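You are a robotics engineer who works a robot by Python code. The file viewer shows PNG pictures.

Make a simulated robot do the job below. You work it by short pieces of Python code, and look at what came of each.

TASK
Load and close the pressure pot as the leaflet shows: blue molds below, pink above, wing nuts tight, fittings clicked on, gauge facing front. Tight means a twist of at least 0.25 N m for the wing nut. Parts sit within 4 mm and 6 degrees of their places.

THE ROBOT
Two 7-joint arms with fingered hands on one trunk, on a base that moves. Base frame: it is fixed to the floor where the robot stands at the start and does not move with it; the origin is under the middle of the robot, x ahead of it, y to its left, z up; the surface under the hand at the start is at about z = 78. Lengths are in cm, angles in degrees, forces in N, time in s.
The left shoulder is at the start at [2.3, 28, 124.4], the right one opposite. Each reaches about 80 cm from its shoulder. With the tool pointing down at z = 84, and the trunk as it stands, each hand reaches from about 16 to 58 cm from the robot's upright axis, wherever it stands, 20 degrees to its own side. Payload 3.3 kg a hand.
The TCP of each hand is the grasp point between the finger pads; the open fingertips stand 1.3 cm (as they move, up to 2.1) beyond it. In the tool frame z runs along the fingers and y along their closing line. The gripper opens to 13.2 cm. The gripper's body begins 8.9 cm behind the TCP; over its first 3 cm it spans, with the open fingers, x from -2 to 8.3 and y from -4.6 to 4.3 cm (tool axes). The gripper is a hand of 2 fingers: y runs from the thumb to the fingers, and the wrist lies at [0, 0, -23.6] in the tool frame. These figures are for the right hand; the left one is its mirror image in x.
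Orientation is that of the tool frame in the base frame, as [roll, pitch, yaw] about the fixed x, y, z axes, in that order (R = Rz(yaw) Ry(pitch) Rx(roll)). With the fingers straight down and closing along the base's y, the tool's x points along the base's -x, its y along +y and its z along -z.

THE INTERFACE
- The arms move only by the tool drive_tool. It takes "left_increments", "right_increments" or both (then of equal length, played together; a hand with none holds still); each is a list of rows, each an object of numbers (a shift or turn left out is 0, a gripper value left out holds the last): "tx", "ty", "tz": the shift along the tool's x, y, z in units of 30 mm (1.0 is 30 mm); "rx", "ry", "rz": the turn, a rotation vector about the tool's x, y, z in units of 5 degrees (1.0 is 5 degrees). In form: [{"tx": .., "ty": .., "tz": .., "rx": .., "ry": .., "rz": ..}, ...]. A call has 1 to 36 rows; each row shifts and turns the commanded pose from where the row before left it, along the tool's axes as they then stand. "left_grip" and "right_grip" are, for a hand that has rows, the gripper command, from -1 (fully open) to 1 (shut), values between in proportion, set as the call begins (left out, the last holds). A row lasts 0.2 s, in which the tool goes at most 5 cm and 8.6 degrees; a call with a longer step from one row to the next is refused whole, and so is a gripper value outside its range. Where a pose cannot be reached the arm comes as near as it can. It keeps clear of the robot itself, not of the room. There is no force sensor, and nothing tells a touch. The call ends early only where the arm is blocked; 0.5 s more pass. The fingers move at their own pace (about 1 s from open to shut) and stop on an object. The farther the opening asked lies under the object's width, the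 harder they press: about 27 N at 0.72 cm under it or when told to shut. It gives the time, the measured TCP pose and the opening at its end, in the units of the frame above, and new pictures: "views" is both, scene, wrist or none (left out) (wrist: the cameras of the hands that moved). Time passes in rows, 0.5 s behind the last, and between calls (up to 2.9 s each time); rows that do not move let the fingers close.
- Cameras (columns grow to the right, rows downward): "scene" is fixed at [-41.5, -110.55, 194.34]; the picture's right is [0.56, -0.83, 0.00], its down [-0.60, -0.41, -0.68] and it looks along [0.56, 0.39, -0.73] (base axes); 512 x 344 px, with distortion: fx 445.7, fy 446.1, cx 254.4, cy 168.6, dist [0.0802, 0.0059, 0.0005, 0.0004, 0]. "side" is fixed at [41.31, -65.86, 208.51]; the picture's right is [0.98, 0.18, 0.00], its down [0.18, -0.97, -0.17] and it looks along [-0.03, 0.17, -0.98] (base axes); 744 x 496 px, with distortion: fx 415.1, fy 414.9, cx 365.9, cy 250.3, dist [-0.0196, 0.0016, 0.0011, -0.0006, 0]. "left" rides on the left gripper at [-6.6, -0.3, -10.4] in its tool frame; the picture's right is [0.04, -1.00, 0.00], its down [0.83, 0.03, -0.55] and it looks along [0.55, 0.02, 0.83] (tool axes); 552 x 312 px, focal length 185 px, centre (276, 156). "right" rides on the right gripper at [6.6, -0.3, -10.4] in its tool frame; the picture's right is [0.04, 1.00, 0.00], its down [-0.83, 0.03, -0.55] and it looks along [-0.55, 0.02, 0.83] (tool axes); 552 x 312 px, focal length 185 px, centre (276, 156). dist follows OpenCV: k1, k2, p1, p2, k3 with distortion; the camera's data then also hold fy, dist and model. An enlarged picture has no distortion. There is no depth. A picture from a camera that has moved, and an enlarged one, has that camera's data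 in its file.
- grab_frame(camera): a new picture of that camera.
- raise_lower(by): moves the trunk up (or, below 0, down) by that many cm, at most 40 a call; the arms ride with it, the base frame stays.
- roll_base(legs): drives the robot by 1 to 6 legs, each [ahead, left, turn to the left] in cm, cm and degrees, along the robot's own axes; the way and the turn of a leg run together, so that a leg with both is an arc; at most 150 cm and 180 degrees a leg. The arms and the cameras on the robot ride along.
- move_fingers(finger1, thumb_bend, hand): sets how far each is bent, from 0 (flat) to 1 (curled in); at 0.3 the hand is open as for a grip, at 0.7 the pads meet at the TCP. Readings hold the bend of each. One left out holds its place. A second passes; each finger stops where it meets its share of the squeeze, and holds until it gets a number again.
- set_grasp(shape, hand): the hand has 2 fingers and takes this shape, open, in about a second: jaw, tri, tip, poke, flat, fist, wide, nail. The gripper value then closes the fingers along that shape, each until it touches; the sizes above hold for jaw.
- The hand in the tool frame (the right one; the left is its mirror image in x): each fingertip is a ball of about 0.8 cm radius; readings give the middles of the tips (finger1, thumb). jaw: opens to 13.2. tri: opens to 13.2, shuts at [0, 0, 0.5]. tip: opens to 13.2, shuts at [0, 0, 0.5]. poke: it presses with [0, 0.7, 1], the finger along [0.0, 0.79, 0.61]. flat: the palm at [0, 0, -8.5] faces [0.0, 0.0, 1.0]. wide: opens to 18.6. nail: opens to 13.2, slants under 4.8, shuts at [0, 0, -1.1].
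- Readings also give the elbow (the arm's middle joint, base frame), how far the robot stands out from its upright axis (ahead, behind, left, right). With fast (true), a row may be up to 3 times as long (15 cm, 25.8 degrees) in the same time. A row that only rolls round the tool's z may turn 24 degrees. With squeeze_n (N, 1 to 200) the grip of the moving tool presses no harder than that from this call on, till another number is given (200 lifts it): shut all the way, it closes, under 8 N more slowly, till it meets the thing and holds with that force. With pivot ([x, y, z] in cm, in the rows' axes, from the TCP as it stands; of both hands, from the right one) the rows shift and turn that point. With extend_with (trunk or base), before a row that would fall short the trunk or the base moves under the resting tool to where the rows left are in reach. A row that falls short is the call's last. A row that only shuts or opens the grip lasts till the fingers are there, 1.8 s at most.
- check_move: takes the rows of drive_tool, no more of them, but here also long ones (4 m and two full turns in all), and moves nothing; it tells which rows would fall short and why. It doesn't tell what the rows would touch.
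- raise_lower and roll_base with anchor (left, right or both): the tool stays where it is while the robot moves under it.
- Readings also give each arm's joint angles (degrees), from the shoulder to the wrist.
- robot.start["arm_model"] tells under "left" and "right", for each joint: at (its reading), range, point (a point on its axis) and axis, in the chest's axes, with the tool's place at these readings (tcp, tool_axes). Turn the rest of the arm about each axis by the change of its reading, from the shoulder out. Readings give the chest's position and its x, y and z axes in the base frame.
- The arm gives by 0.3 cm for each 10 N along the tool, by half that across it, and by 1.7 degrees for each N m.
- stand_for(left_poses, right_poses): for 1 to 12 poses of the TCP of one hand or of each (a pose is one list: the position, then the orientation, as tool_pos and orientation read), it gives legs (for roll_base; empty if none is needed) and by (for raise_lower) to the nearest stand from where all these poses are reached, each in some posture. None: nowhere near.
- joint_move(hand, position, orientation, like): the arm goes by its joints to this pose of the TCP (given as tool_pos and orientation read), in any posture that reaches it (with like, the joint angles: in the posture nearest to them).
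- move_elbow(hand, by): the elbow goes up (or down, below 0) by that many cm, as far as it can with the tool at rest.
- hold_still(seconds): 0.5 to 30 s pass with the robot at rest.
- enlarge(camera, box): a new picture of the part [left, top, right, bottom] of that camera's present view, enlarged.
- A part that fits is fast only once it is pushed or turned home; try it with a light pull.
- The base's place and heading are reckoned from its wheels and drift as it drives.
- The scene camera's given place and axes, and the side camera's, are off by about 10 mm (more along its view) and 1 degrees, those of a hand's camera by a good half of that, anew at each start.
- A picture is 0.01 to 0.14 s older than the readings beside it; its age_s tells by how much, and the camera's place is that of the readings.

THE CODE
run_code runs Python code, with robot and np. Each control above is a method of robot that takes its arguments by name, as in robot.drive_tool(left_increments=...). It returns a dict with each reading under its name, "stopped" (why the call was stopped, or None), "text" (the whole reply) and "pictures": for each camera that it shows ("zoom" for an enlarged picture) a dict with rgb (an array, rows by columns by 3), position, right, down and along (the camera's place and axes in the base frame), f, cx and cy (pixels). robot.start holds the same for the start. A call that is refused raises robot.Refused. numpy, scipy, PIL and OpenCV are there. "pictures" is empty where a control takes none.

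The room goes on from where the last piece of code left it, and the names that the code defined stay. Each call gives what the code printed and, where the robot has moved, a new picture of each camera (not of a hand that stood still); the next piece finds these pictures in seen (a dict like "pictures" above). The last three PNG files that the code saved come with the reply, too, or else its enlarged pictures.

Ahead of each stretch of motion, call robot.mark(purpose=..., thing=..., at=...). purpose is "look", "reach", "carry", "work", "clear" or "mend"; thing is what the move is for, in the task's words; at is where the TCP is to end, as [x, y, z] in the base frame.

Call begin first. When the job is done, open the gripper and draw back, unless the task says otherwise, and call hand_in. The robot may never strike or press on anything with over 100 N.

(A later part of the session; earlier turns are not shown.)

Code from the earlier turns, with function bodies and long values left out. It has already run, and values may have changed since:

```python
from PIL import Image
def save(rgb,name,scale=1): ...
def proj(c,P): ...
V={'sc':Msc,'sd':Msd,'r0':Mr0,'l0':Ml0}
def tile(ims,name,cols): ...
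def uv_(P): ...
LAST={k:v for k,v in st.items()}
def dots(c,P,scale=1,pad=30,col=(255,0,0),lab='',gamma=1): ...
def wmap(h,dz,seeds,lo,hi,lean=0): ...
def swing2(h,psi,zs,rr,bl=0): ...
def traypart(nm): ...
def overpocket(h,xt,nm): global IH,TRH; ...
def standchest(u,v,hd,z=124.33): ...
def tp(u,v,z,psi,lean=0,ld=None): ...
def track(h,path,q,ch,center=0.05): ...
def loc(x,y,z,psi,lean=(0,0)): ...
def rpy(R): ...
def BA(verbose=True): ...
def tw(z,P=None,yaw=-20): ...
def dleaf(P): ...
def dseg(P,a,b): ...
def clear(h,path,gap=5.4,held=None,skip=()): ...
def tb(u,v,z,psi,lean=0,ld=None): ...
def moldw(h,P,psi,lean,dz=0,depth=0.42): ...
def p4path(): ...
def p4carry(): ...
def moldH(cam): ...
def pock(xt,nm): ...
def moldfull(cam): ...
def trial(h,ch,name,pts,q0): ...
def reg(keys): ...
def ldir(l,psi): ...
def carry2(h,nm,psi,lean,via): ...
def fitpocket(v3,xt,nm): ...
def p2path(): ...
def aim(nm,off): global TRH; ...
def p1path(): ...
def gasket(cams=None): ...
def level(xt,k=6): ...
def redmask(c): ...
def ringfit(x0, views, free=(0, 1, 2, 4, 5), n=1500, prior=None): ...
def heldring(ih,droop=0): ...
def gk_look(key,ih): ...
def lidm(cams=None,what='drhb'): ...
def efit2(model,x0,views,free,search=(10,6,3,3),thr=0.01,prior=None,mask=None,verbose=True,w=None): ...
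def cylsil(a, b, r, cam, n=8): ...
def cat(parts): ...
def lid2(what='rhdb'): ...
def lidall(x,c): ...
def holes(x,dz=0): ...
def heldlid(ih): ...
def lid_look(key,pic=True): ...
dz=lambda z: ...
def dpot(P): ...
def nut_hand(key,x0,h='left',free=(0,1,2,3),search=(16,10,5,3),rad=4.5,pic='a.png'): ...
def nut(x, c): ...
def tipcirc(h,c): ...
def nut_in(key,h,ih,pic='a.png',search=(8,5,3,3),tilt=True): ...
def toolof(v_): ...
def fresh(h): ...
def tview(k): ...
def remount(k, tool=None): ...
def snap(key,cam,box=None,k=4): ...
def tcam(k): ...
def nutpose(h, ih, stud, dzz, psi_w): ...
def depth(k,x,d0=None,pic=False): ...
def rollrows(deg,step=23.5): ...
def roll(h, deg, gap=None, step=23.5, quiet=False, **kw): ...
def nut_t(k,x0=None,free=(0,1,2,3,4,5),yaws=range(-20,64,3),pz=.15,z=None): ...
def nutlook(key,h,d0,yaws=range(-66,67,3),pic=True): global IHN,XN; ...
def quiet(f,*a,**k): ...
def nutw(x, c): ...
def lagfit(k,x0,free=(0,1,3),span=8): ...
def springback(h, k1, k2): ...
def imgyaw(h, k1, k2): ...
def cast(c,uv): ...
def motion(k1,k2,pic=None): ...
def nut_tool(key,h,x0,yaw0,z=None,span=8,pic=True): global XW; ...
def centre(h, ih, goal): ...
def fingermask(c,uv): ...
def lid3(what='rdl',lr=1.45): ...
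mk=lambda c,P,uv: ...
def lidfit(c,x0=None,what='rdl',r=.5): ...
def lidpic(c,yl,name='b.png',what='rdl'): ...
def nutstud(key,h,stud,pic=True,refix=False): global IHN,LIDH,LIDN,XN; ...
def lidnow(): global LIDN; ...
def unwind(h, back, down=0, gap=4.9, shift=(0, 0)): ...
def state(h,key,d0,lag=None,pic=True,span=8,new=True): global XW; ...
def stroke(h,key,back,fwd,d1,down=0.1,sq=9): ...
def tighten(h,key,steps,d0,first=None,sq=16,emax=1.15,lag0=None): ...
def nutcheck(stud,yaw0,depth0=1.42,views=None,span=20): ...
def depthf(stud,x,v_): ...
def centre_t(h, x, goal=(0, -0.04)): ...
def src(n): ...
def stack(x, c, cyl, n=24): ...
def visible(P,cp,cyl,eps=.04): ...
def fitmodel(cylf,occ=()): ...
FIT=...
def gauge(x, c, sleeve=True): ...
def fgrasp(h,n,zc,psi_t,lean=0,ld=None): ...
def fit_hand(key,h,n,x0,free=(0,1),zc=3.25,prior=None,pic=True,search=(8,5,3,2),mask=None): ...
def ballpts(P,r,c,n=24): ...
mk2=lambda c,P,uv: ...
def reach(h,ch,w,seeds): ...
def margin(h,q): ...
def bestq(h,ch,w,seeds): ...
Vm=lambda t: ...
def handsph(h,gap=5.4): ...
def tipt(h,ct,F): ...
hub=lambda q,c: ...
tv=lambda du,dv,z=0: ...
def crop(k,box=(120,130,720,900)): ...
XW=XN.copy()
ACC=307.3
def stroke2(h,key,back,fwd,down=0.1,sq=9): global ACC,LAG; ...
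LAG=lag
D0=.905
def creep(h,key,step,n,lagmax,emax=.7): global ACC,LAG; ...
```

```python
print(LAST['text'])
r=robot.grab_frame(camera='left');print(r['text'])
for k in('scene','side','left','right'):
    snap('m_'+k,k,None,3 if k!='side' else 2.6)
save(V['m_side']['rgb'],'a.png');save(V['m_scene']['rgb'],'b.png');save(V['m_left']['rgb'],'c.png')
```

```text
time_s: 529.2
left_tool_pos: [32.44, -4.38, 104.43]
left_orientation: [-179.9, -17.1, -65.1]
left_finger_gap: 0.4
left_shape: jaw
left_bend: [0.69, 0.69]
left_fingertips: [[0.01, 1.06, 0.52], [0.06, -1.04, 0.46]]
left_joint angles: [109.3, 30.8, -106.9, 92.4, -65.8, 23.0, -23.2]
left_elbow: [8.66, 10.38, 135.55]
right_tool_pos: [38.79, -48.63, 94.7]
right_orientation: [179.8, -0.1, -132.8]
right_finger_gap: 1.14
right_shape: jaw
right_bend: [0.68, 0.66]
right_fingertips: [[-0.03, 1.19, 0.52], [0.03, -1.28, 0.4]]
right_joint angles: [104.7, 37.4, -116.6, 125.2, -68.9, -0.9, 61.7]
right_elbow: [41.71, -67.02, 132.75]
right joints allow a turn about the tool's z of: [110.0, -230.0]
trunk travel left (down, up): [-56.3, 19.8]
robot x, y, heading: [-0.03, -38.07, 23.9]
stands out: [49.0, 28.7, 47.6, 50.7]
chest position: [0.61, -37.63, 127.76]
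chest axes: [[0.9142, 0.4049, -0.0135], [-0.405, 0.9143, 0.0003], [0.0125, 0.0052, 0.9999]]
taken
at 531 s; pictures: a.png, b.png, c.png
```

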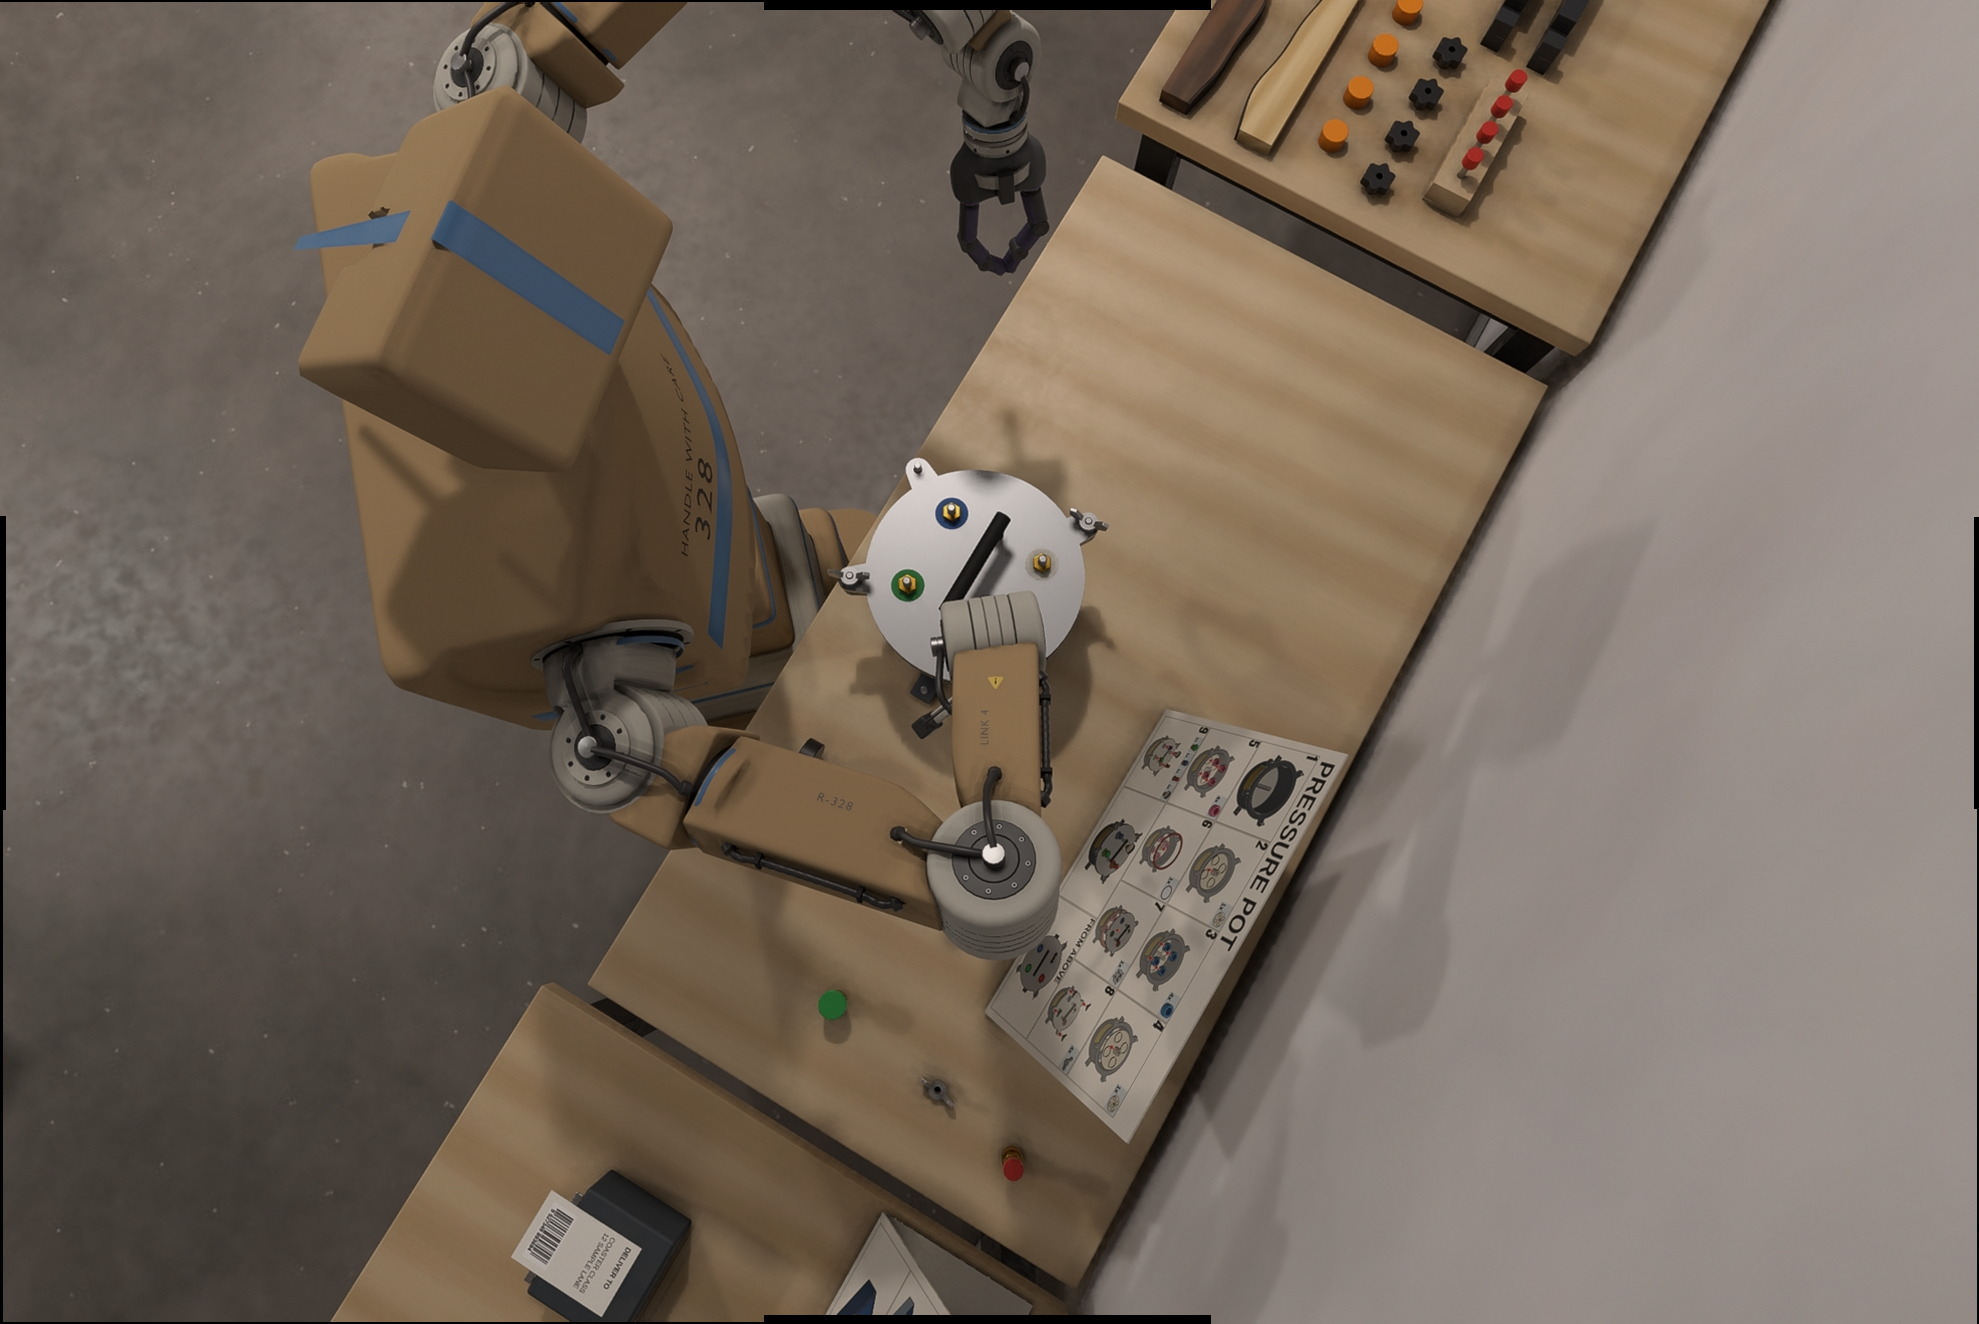

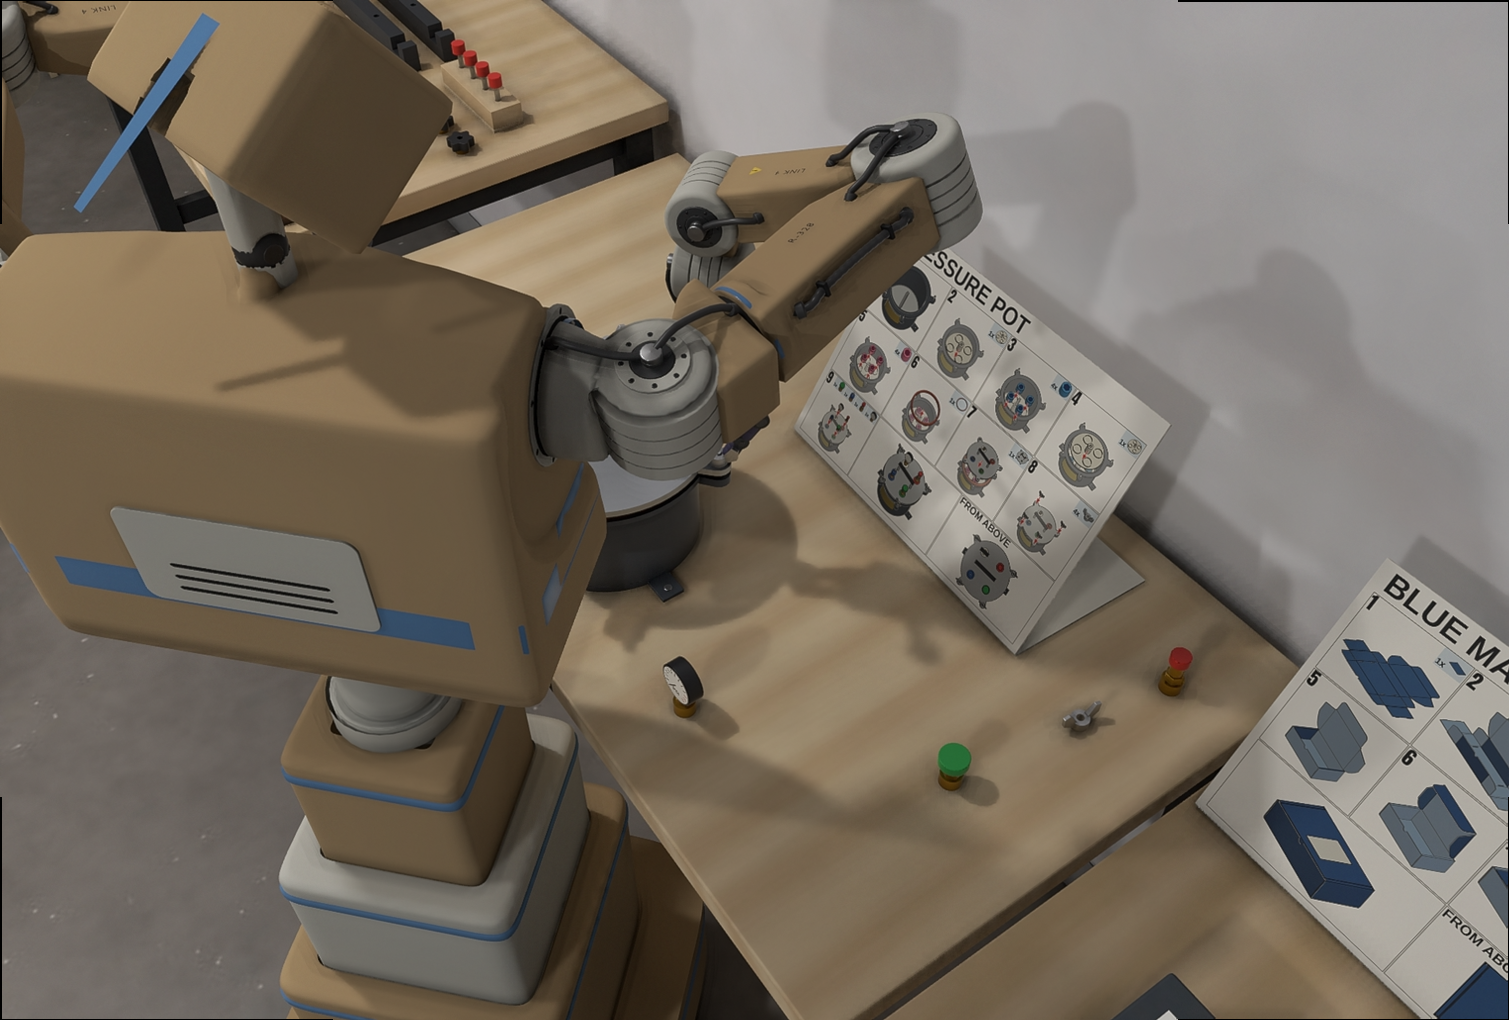

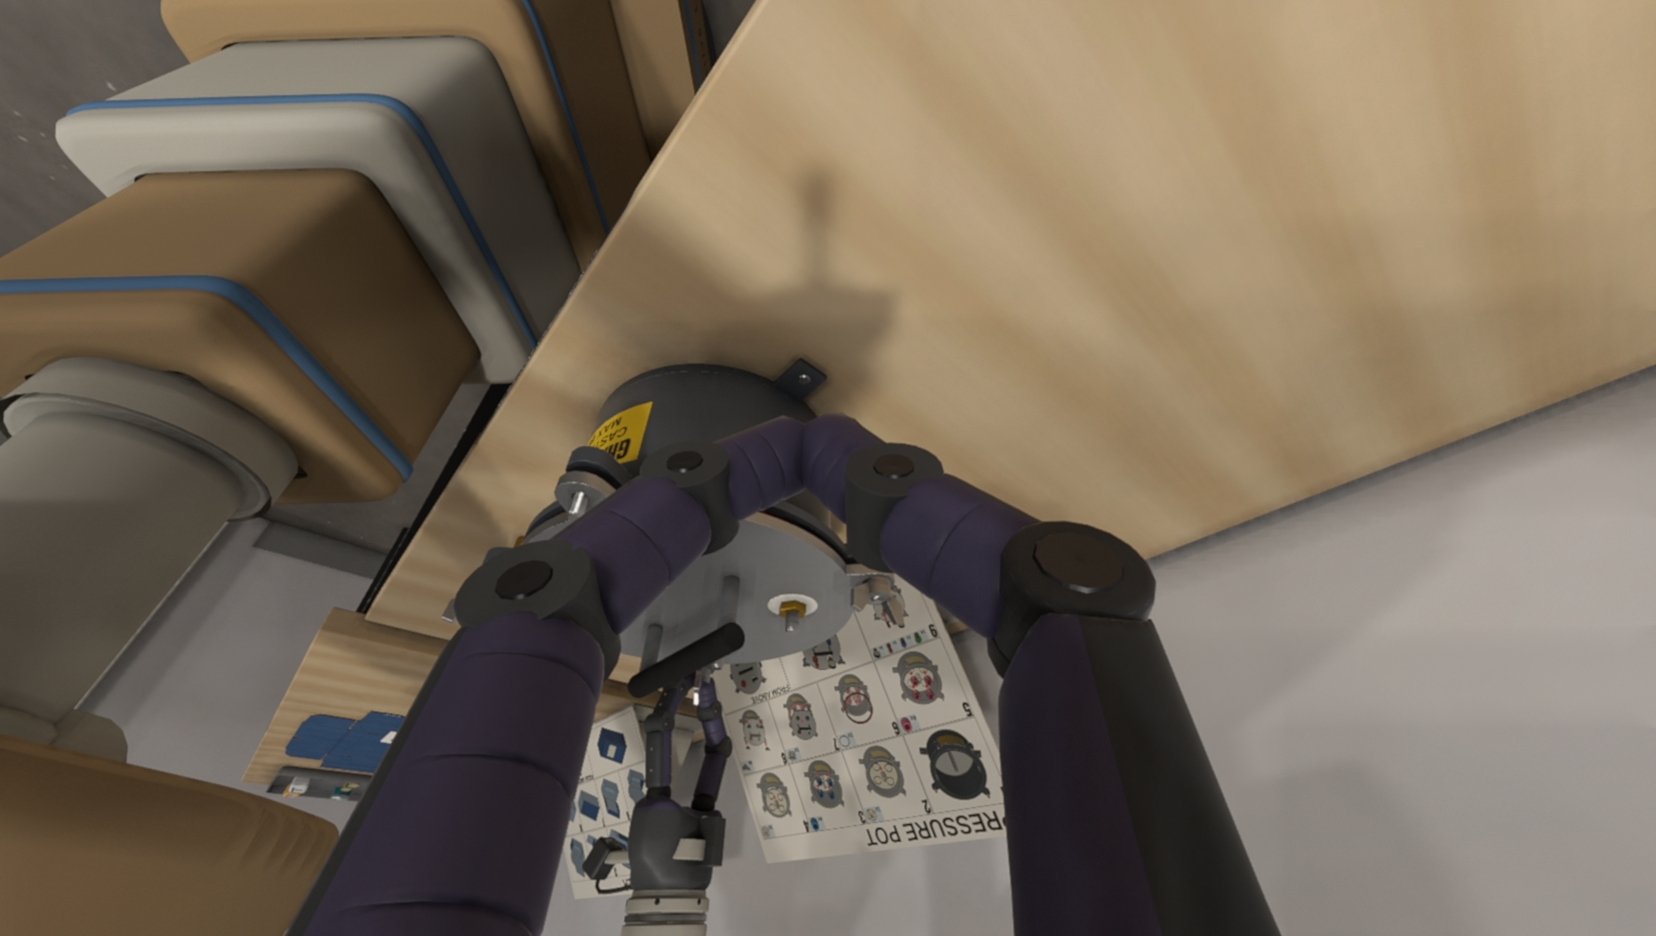

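```python
print(seen.keys())
def bluemask(rgb):
    r,g,b=[rgb[...,i].astype(float) for i in range(3)];return (b>r*1.35+6)&(b>g*1.1)
from scipy import ndimage as ndi
for nm,rgb in [('seen side',seen['side']['rgb']),('seen scene',seen['scene']['rgb']),('side',V['m_side']['rgb']),('scene',V['m_scene']['rgb'])]:
    L,n=ndi.label(bluemask(rgb));o=[]
    for i,s in enumerate(ndi.find_objects(L)):
        a=(L[s]==i+1).sum();k=rgb.shape[1]/(744 if 'side' in nm else 512)
        if a>=2*k*k: o.append((round((s[1].start+s[1].stop)/2/k),round((s[0].start+s[0].stop)/2/k),round(a/k/k)))
    print(nm,o)
c=snap('m_s2','side',[150,0,480,230],5.5);save((255*(c['rgb']/255.)**.7).astype(np.uint8),'a.png')
save((255*(V['m_right']['rgb']/255.)**.7).astype(np.uint8),'b.png')
```

```text
dict_keys(['scene', 'right', 'left', 'side'])
seen side [(196, 100, 991), (130, 83, 184), (269, 212, 141), (354, 191, 2), (358, 194, 11), (441, 381, 4), (324, 494, 20)]
seen scene [(48, 36, 435), (360, 132, 6), (35, 194, 193), (146, 212, 218), (472, 230, 376), (442, 248, 10), (502, 257, 33), (509, 257, 29), (492, 274, 70), (448, 290, 539), (497, 288, 14), (504, 337, 155), (112, 344, 4)]
side [(213, 4, 13), (199, 104, 1121), (132, 86, 266), (263, 146, 3), (270, 164, 43), (270, 213, 259), (358, 193, 61), (235, 241, 7), (269, 292, 28), (439, 356, 3), (441, 360, 4), (435, 361, 3), (437, 365, 4), (439, 380, 15), (324, 487, 19), (326, 491, 19), (320, 492, 9), (342, 493, 2)]
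scene [(50, 38, 421), (250, 101, 13), (264, 118, 5), (361, 132, 15), (346, 132, 5), (343, 135, 4), (349, 136, 5), (346, 139, 4), (195, 166, 2), (190, 178, 3), (36, 196, 231), (329, 195, 4), (144, 213, 271), (178, 217, 14), (472, 230, 417), (495, 227, 8), (133, 257, 169), (443, 249, 20), (499, 258, 49), (507, 259, 52), (493, 274, 61), (484, 271, 22), (450, 290, 405), (439, 288, 188), (496, 287, 26), (139, 307, 166), (510, 298, 11), (499, 336, 291), (111, 341, 36)]
at 531 s; pictures: a.png, b.png
```

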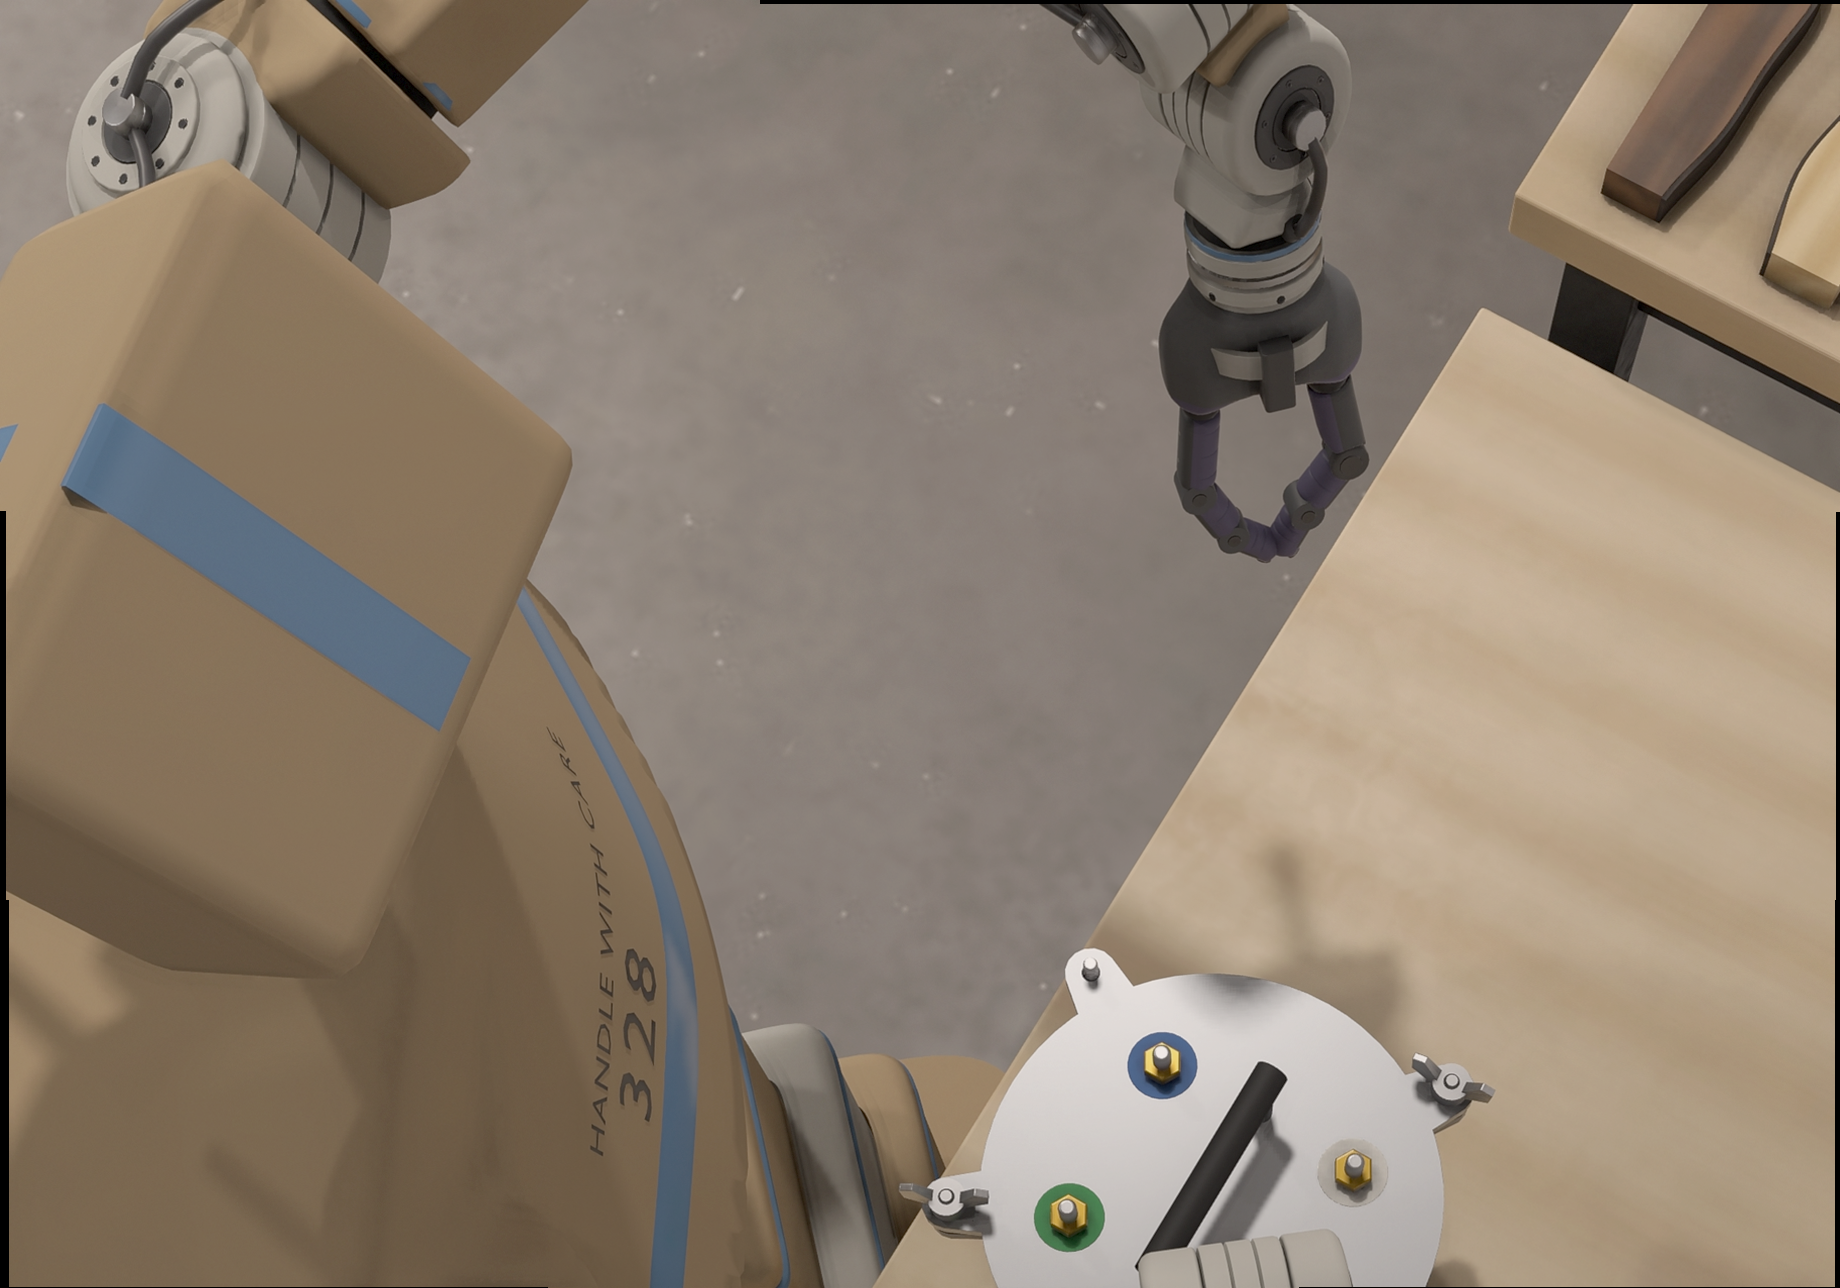

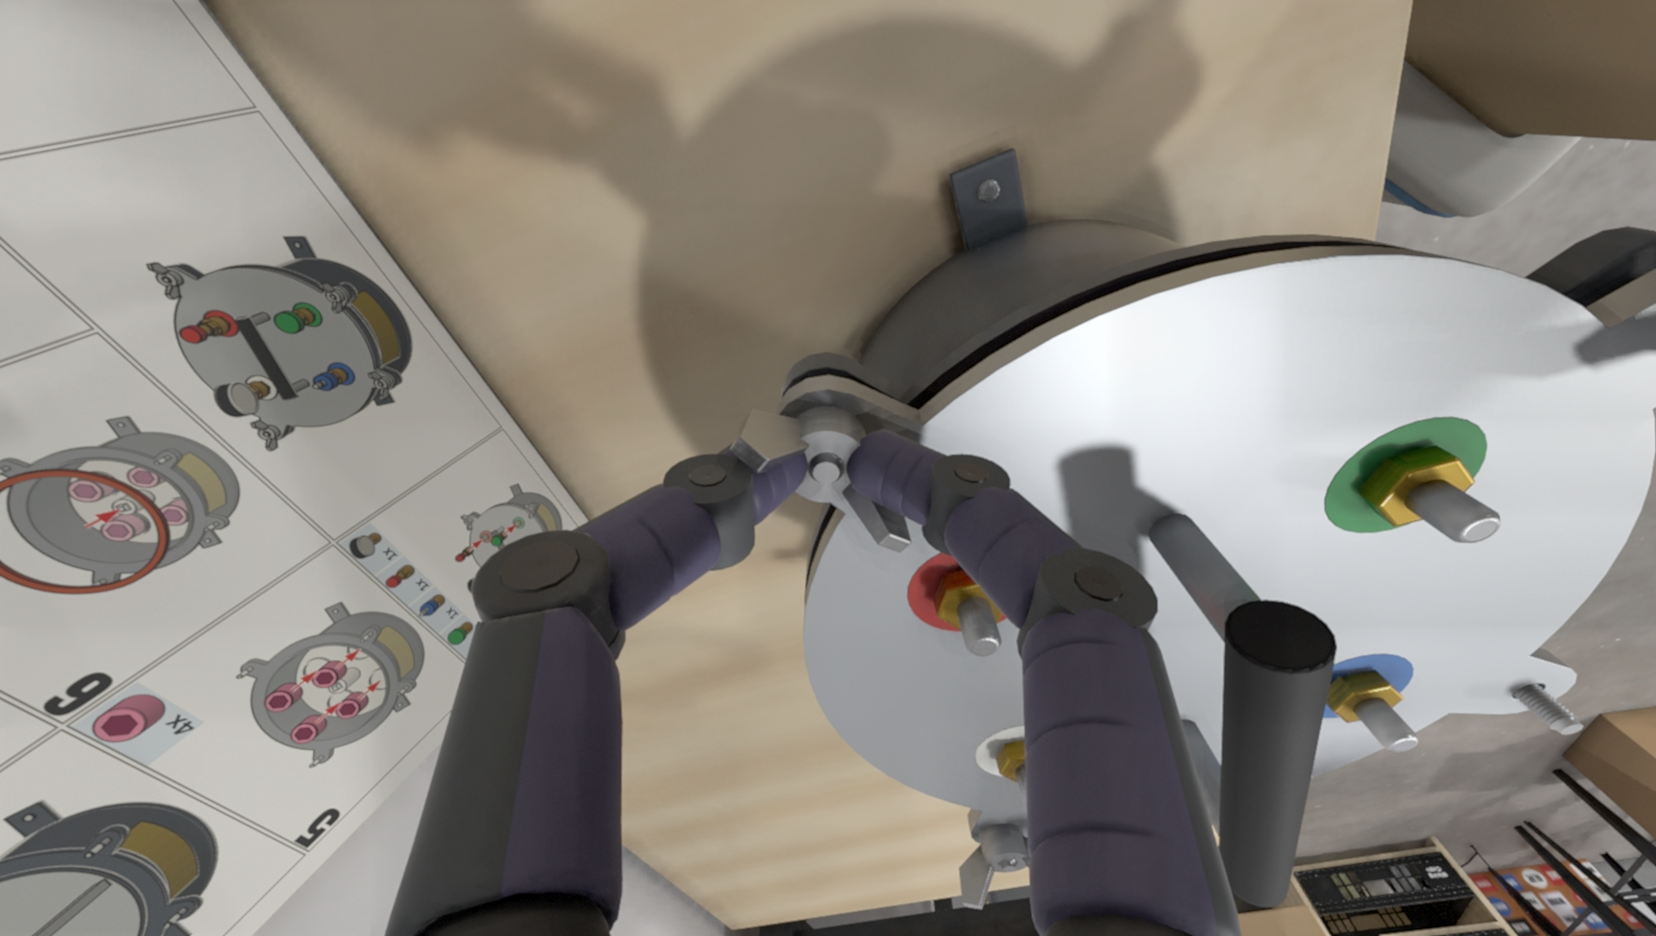

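```python
c=snap('m_l2','left',[120,110,300,240],6)
print('gauge at',proj(c,FIT['Fw'][:3]+[0,0,1]),'Fg',proj(c,FIT['Fg'][:3]+[0,0,1]),uv_(c['position']))
im=Image.fromarray((255*(c['rgb']/255.)**.7).astype(np.uint8));im=im.resize((im.width*3//2,im.height*3//2));im.save('a.png')
ks=['n3b']+['n3c%d'%i for i in range(6)]
print([(k,V[k].get('age_s')) for k in ks])
a=seen['left']['rgb'];b=robot.grab_frame(camera='left')['pictures']['left']['rgb']
tile([Image.fromarray(z).resize((1104,624)) for z in(a,b)],'b.png',1)
```

```text
gauge at [333.65174542 438.81574756] Fg [452.69698691 635.3614892 ] [-18.95119485  34.68517963 111.78347785]
[('n3b', None), ('n3c0', None), ('n3c1', None), ('n3c2', None), ('n3c3', None), ('n3c4', None), ('n3c5', None)]
at 531 s; pictures: a.png, b.png
```

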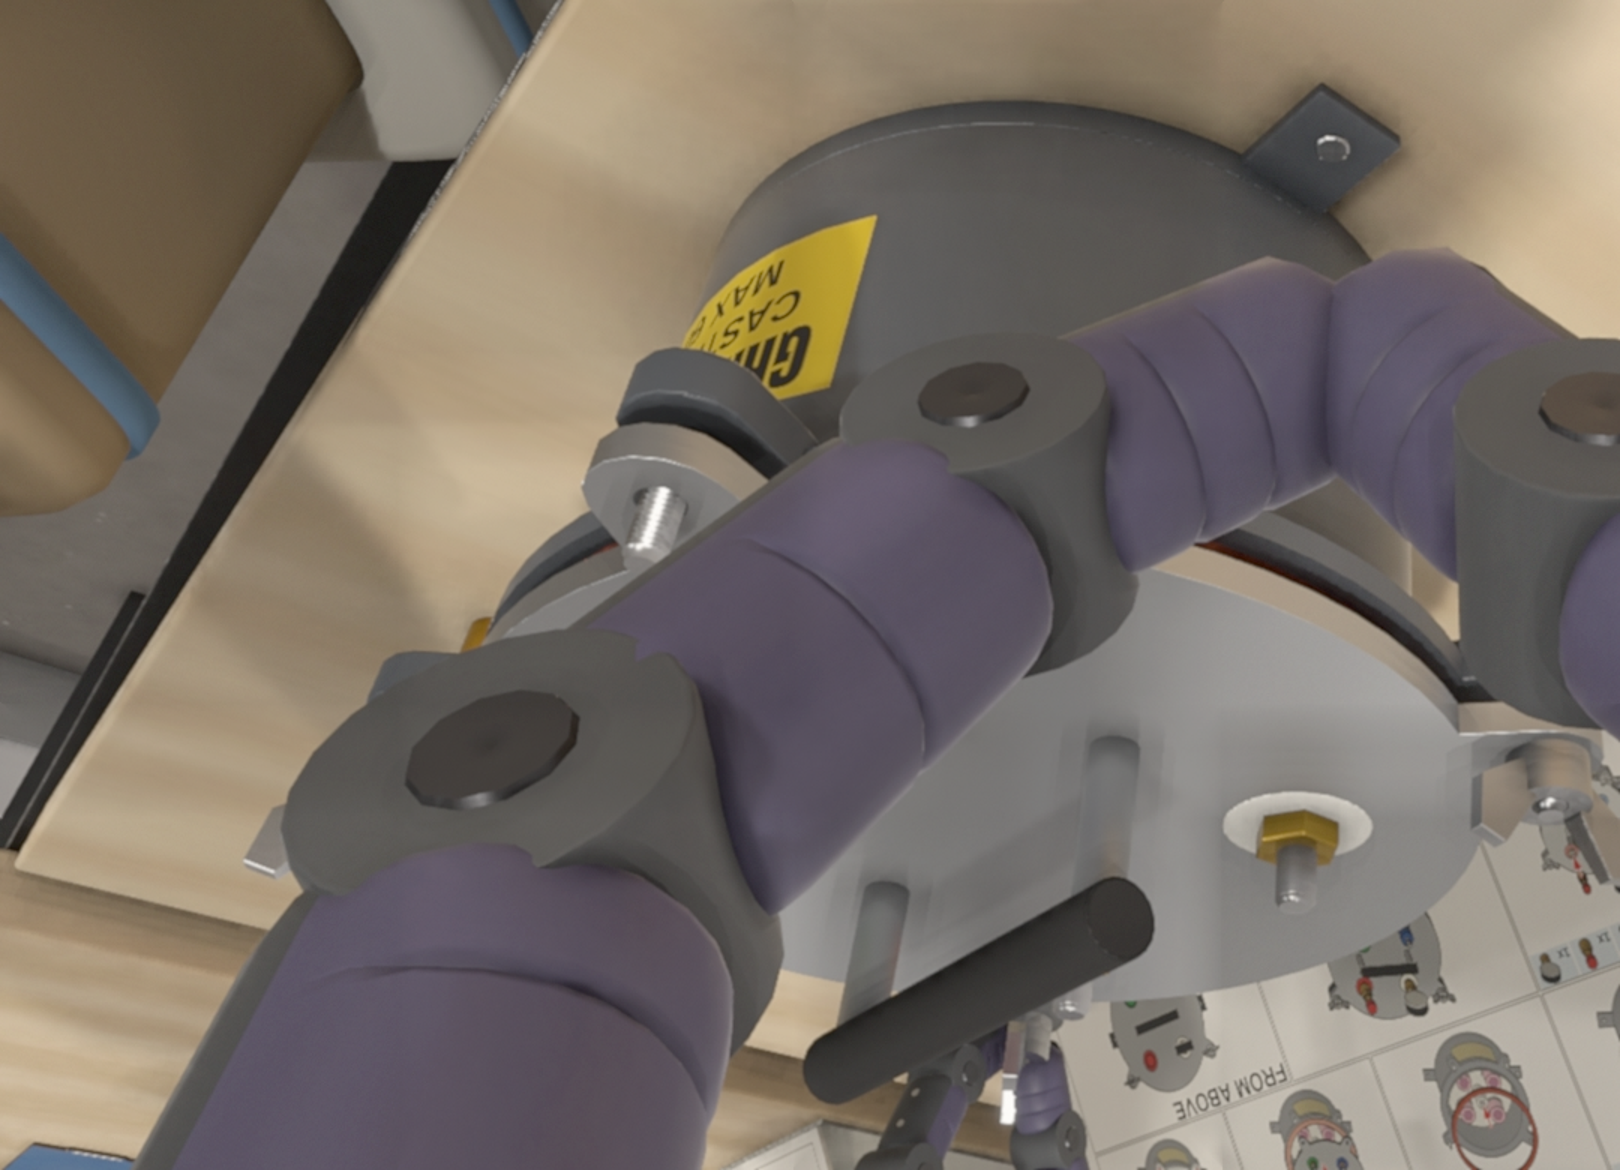

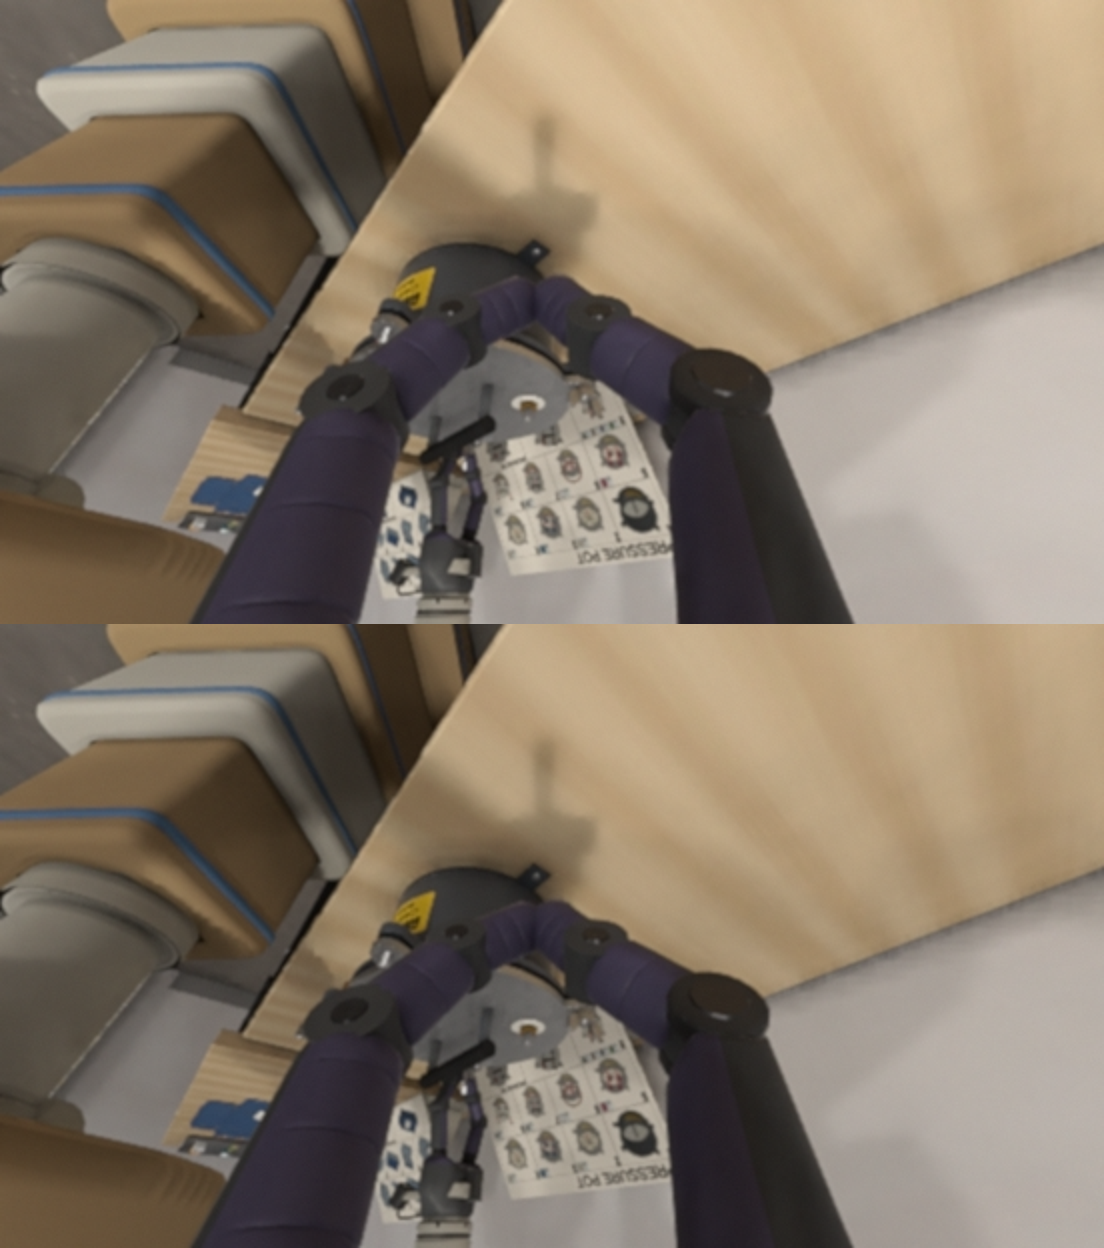

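```python
snap('n3d','right',[237,105,327,215],6)
tile([Image.fromarray((255*(V[k]['rgb']/255.)**.75).astype(np.uint8)) for k in('n3c4','n3c5','n3d')],'a.png',3)
dd,lag,e=state('right','n3d',1.403,58,span=6,new=False,pic=False)
ct,F=tcam('n3d');dots(ct,np.vstack([tipt('right',ct,F),nutw(XW,ct)[0]]),1000,pad=40,gamma=.8).save('b.png')
print(XW[:4])
y=efit2(nutw,XW,[ct],[0,1,2,3,4,5],search=(6,4,3,2));print(y[:6].round(2))
```

```text
n3d hand -132.8 give 0.18 lag 54.6 nut -78.2 depth 1.392 xy [ 0.13 -0.01] gap 1.14 z 94.7 q7 61.7
[ 0.12637138 -0.00689513 -1.513      54.62523084]
efit n [110] med 0.48 inl 0.75
[ 0.11  0.01 -1.45 54.68 -0.83 -0.29]
at 531 s; pictures: a.png, b.png
```

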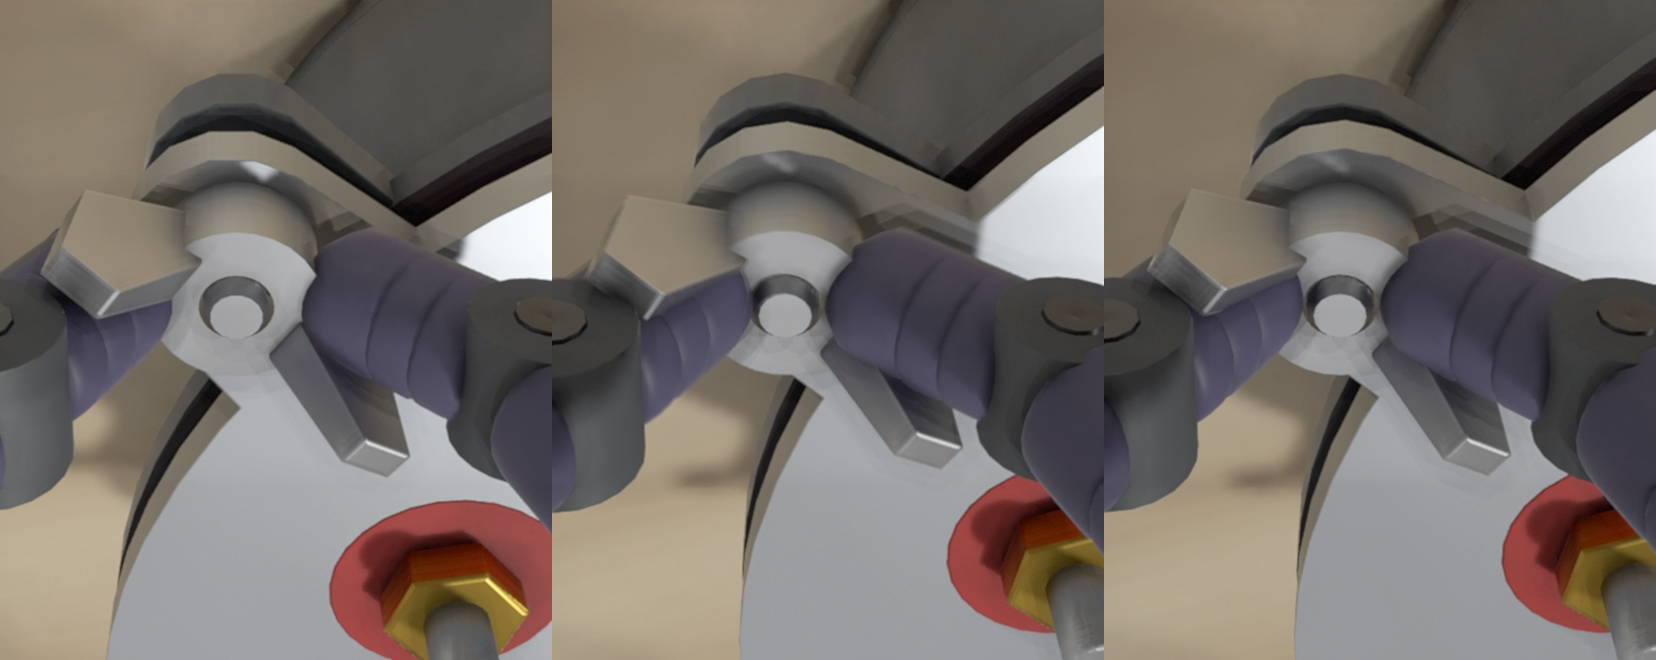

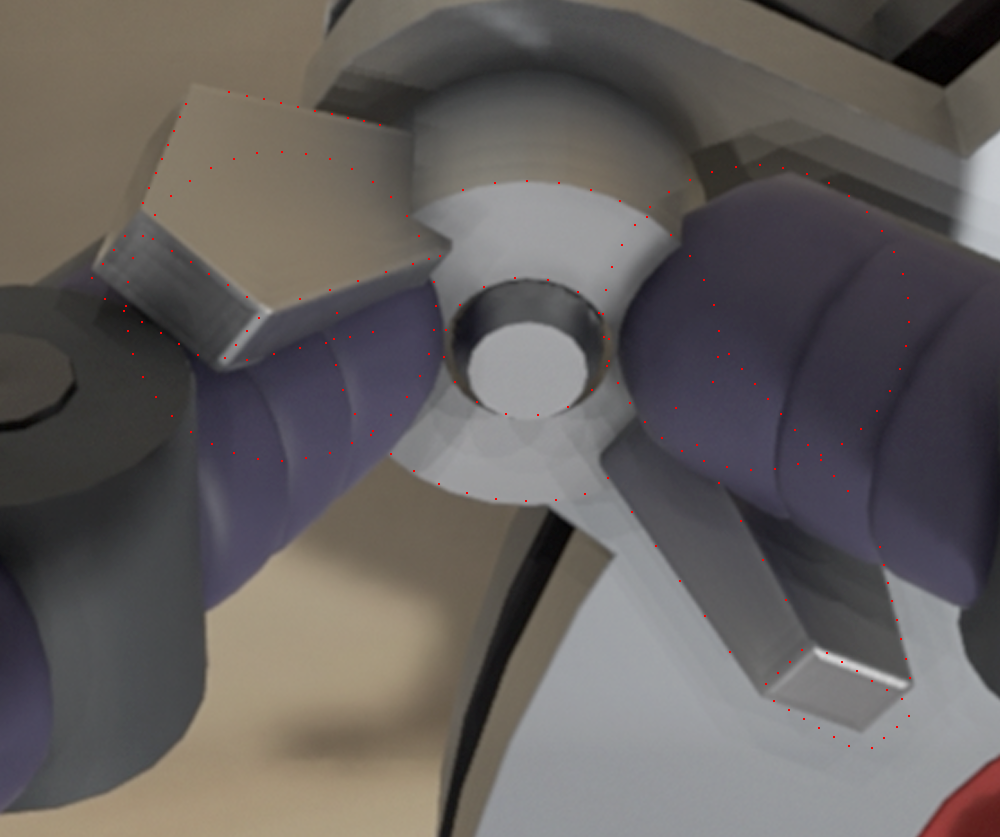

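```python
ACC+=57.8-54.6;LAG=54.6
creep('right','n3e',4,6,59.5,emax=.75)
```

```text
n3e0 hand -136.7 give 0.28 lag 58.6 nut -78.1 depth 1.396 xy [0.12 0.  ] gap 1.13 z 94.69 q7 65.5
   total 1437.1
n3e1 hand -140.9 give 0.08 lag 60.1 nut -80.8 depth 1.391 xy [ 0.1 -0. ] gap 1.08 z 94.69 q7 69.8
   total 1439.6
at 534 s; pictures: scene, right, side, a.png
```

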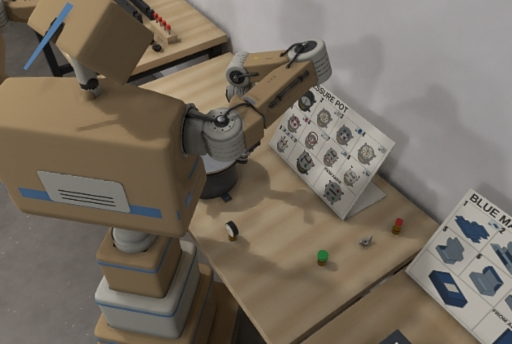

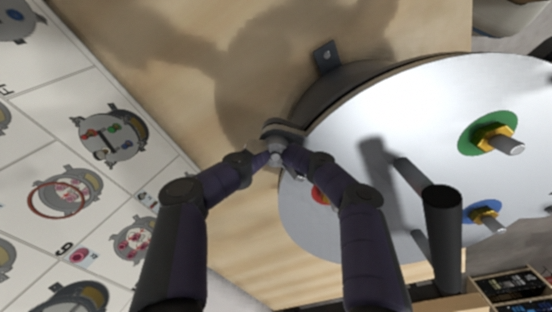

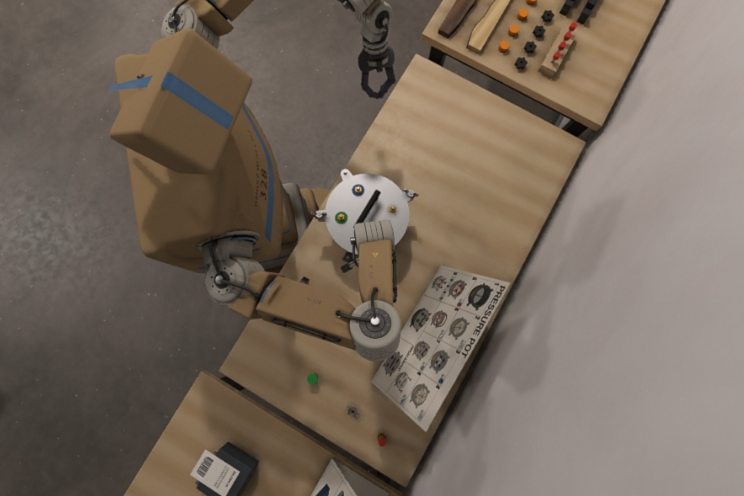

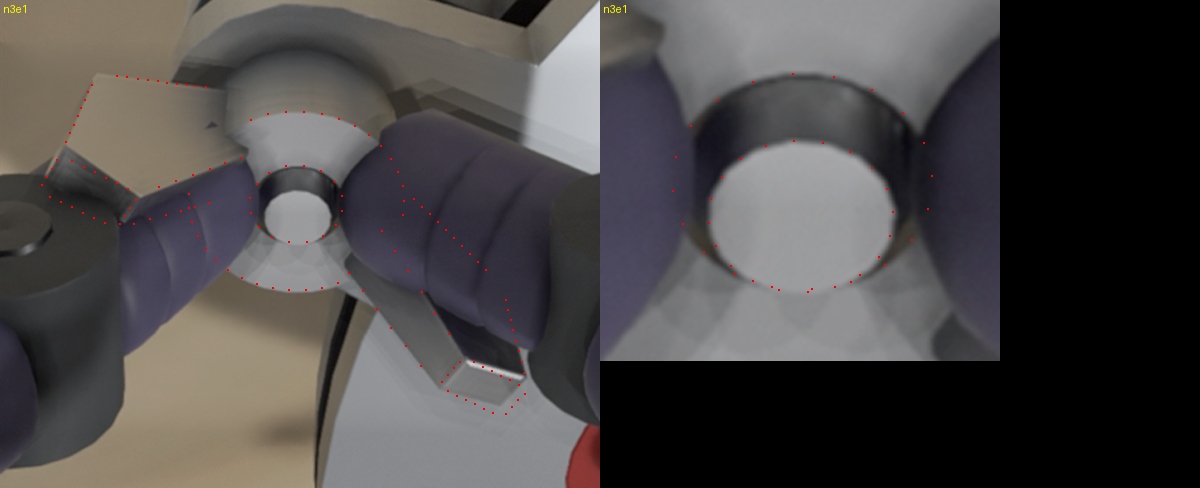

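```python
r=roll('right',2,squeeze_n=11,quiet=True);print(r['text'][:900])
dd,LAG2,e=state('right','n3f',1.405,61,span=6);ACC+=2-(LAG2-LAG);LAG=LAG2;print(ACC)
```

```text
time_s: 536.6
left_tool_pos: [32.43, -4.36, 104.44]
left_orientation: [-179.9, -17.1, -65.1]
left_finger_gap: 0.01
left_shape: jaw
left_bend: [0.72, 0.7]
left_fingertips: [[-0.02, 0.41, 0.45], [0.04, -0.51, 0.37]]
left_joint angles: [109.3, 30.9, -106.9, 92.5, -65.8, 23.0, -23.2]
left_elbow: [8.64, 10.37, 135.85]
right_tool_pos: [38.79, -48.62, 94.57]
right_orientation: [179.9, -0.1, -142.7]
right_finger_gap: 1.09
right_shape: jaw
right_bend: [0.68, 0.67]
right_fingertips: [[0.0, 1.11, 0.3], [-0.07, -1.15, 0.39]]
right_joint angles: [104.1, 37.6, -115.8, 125.1, -69.6, -1.1, 71.5]
right_elbow: [41.83, -67.1, 132.42]
right joints allow a turn about the tool's z of: [100.0, -240.0]
trunk travel left (down, up): [-56.3, 19.8]
robot x, y, heading: [-0.03, -38.07, 23.9]
stands out: [48.6, 28.7, 47.6, 50.8]
chest position: [0.63, -37.62, 127.76]
chest axes: [[0.9143, 0.4049, -0.0137], [-0.4049,
n3f hand -142.7 give 0.28 lag 60.1 nut -82.6 depth 1.382 xy [0.04 0.01] gap 1.09 z 94.57 q7 71.5
1441.5936745324168
at 537 s; pictures: scene, side, a.png
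```

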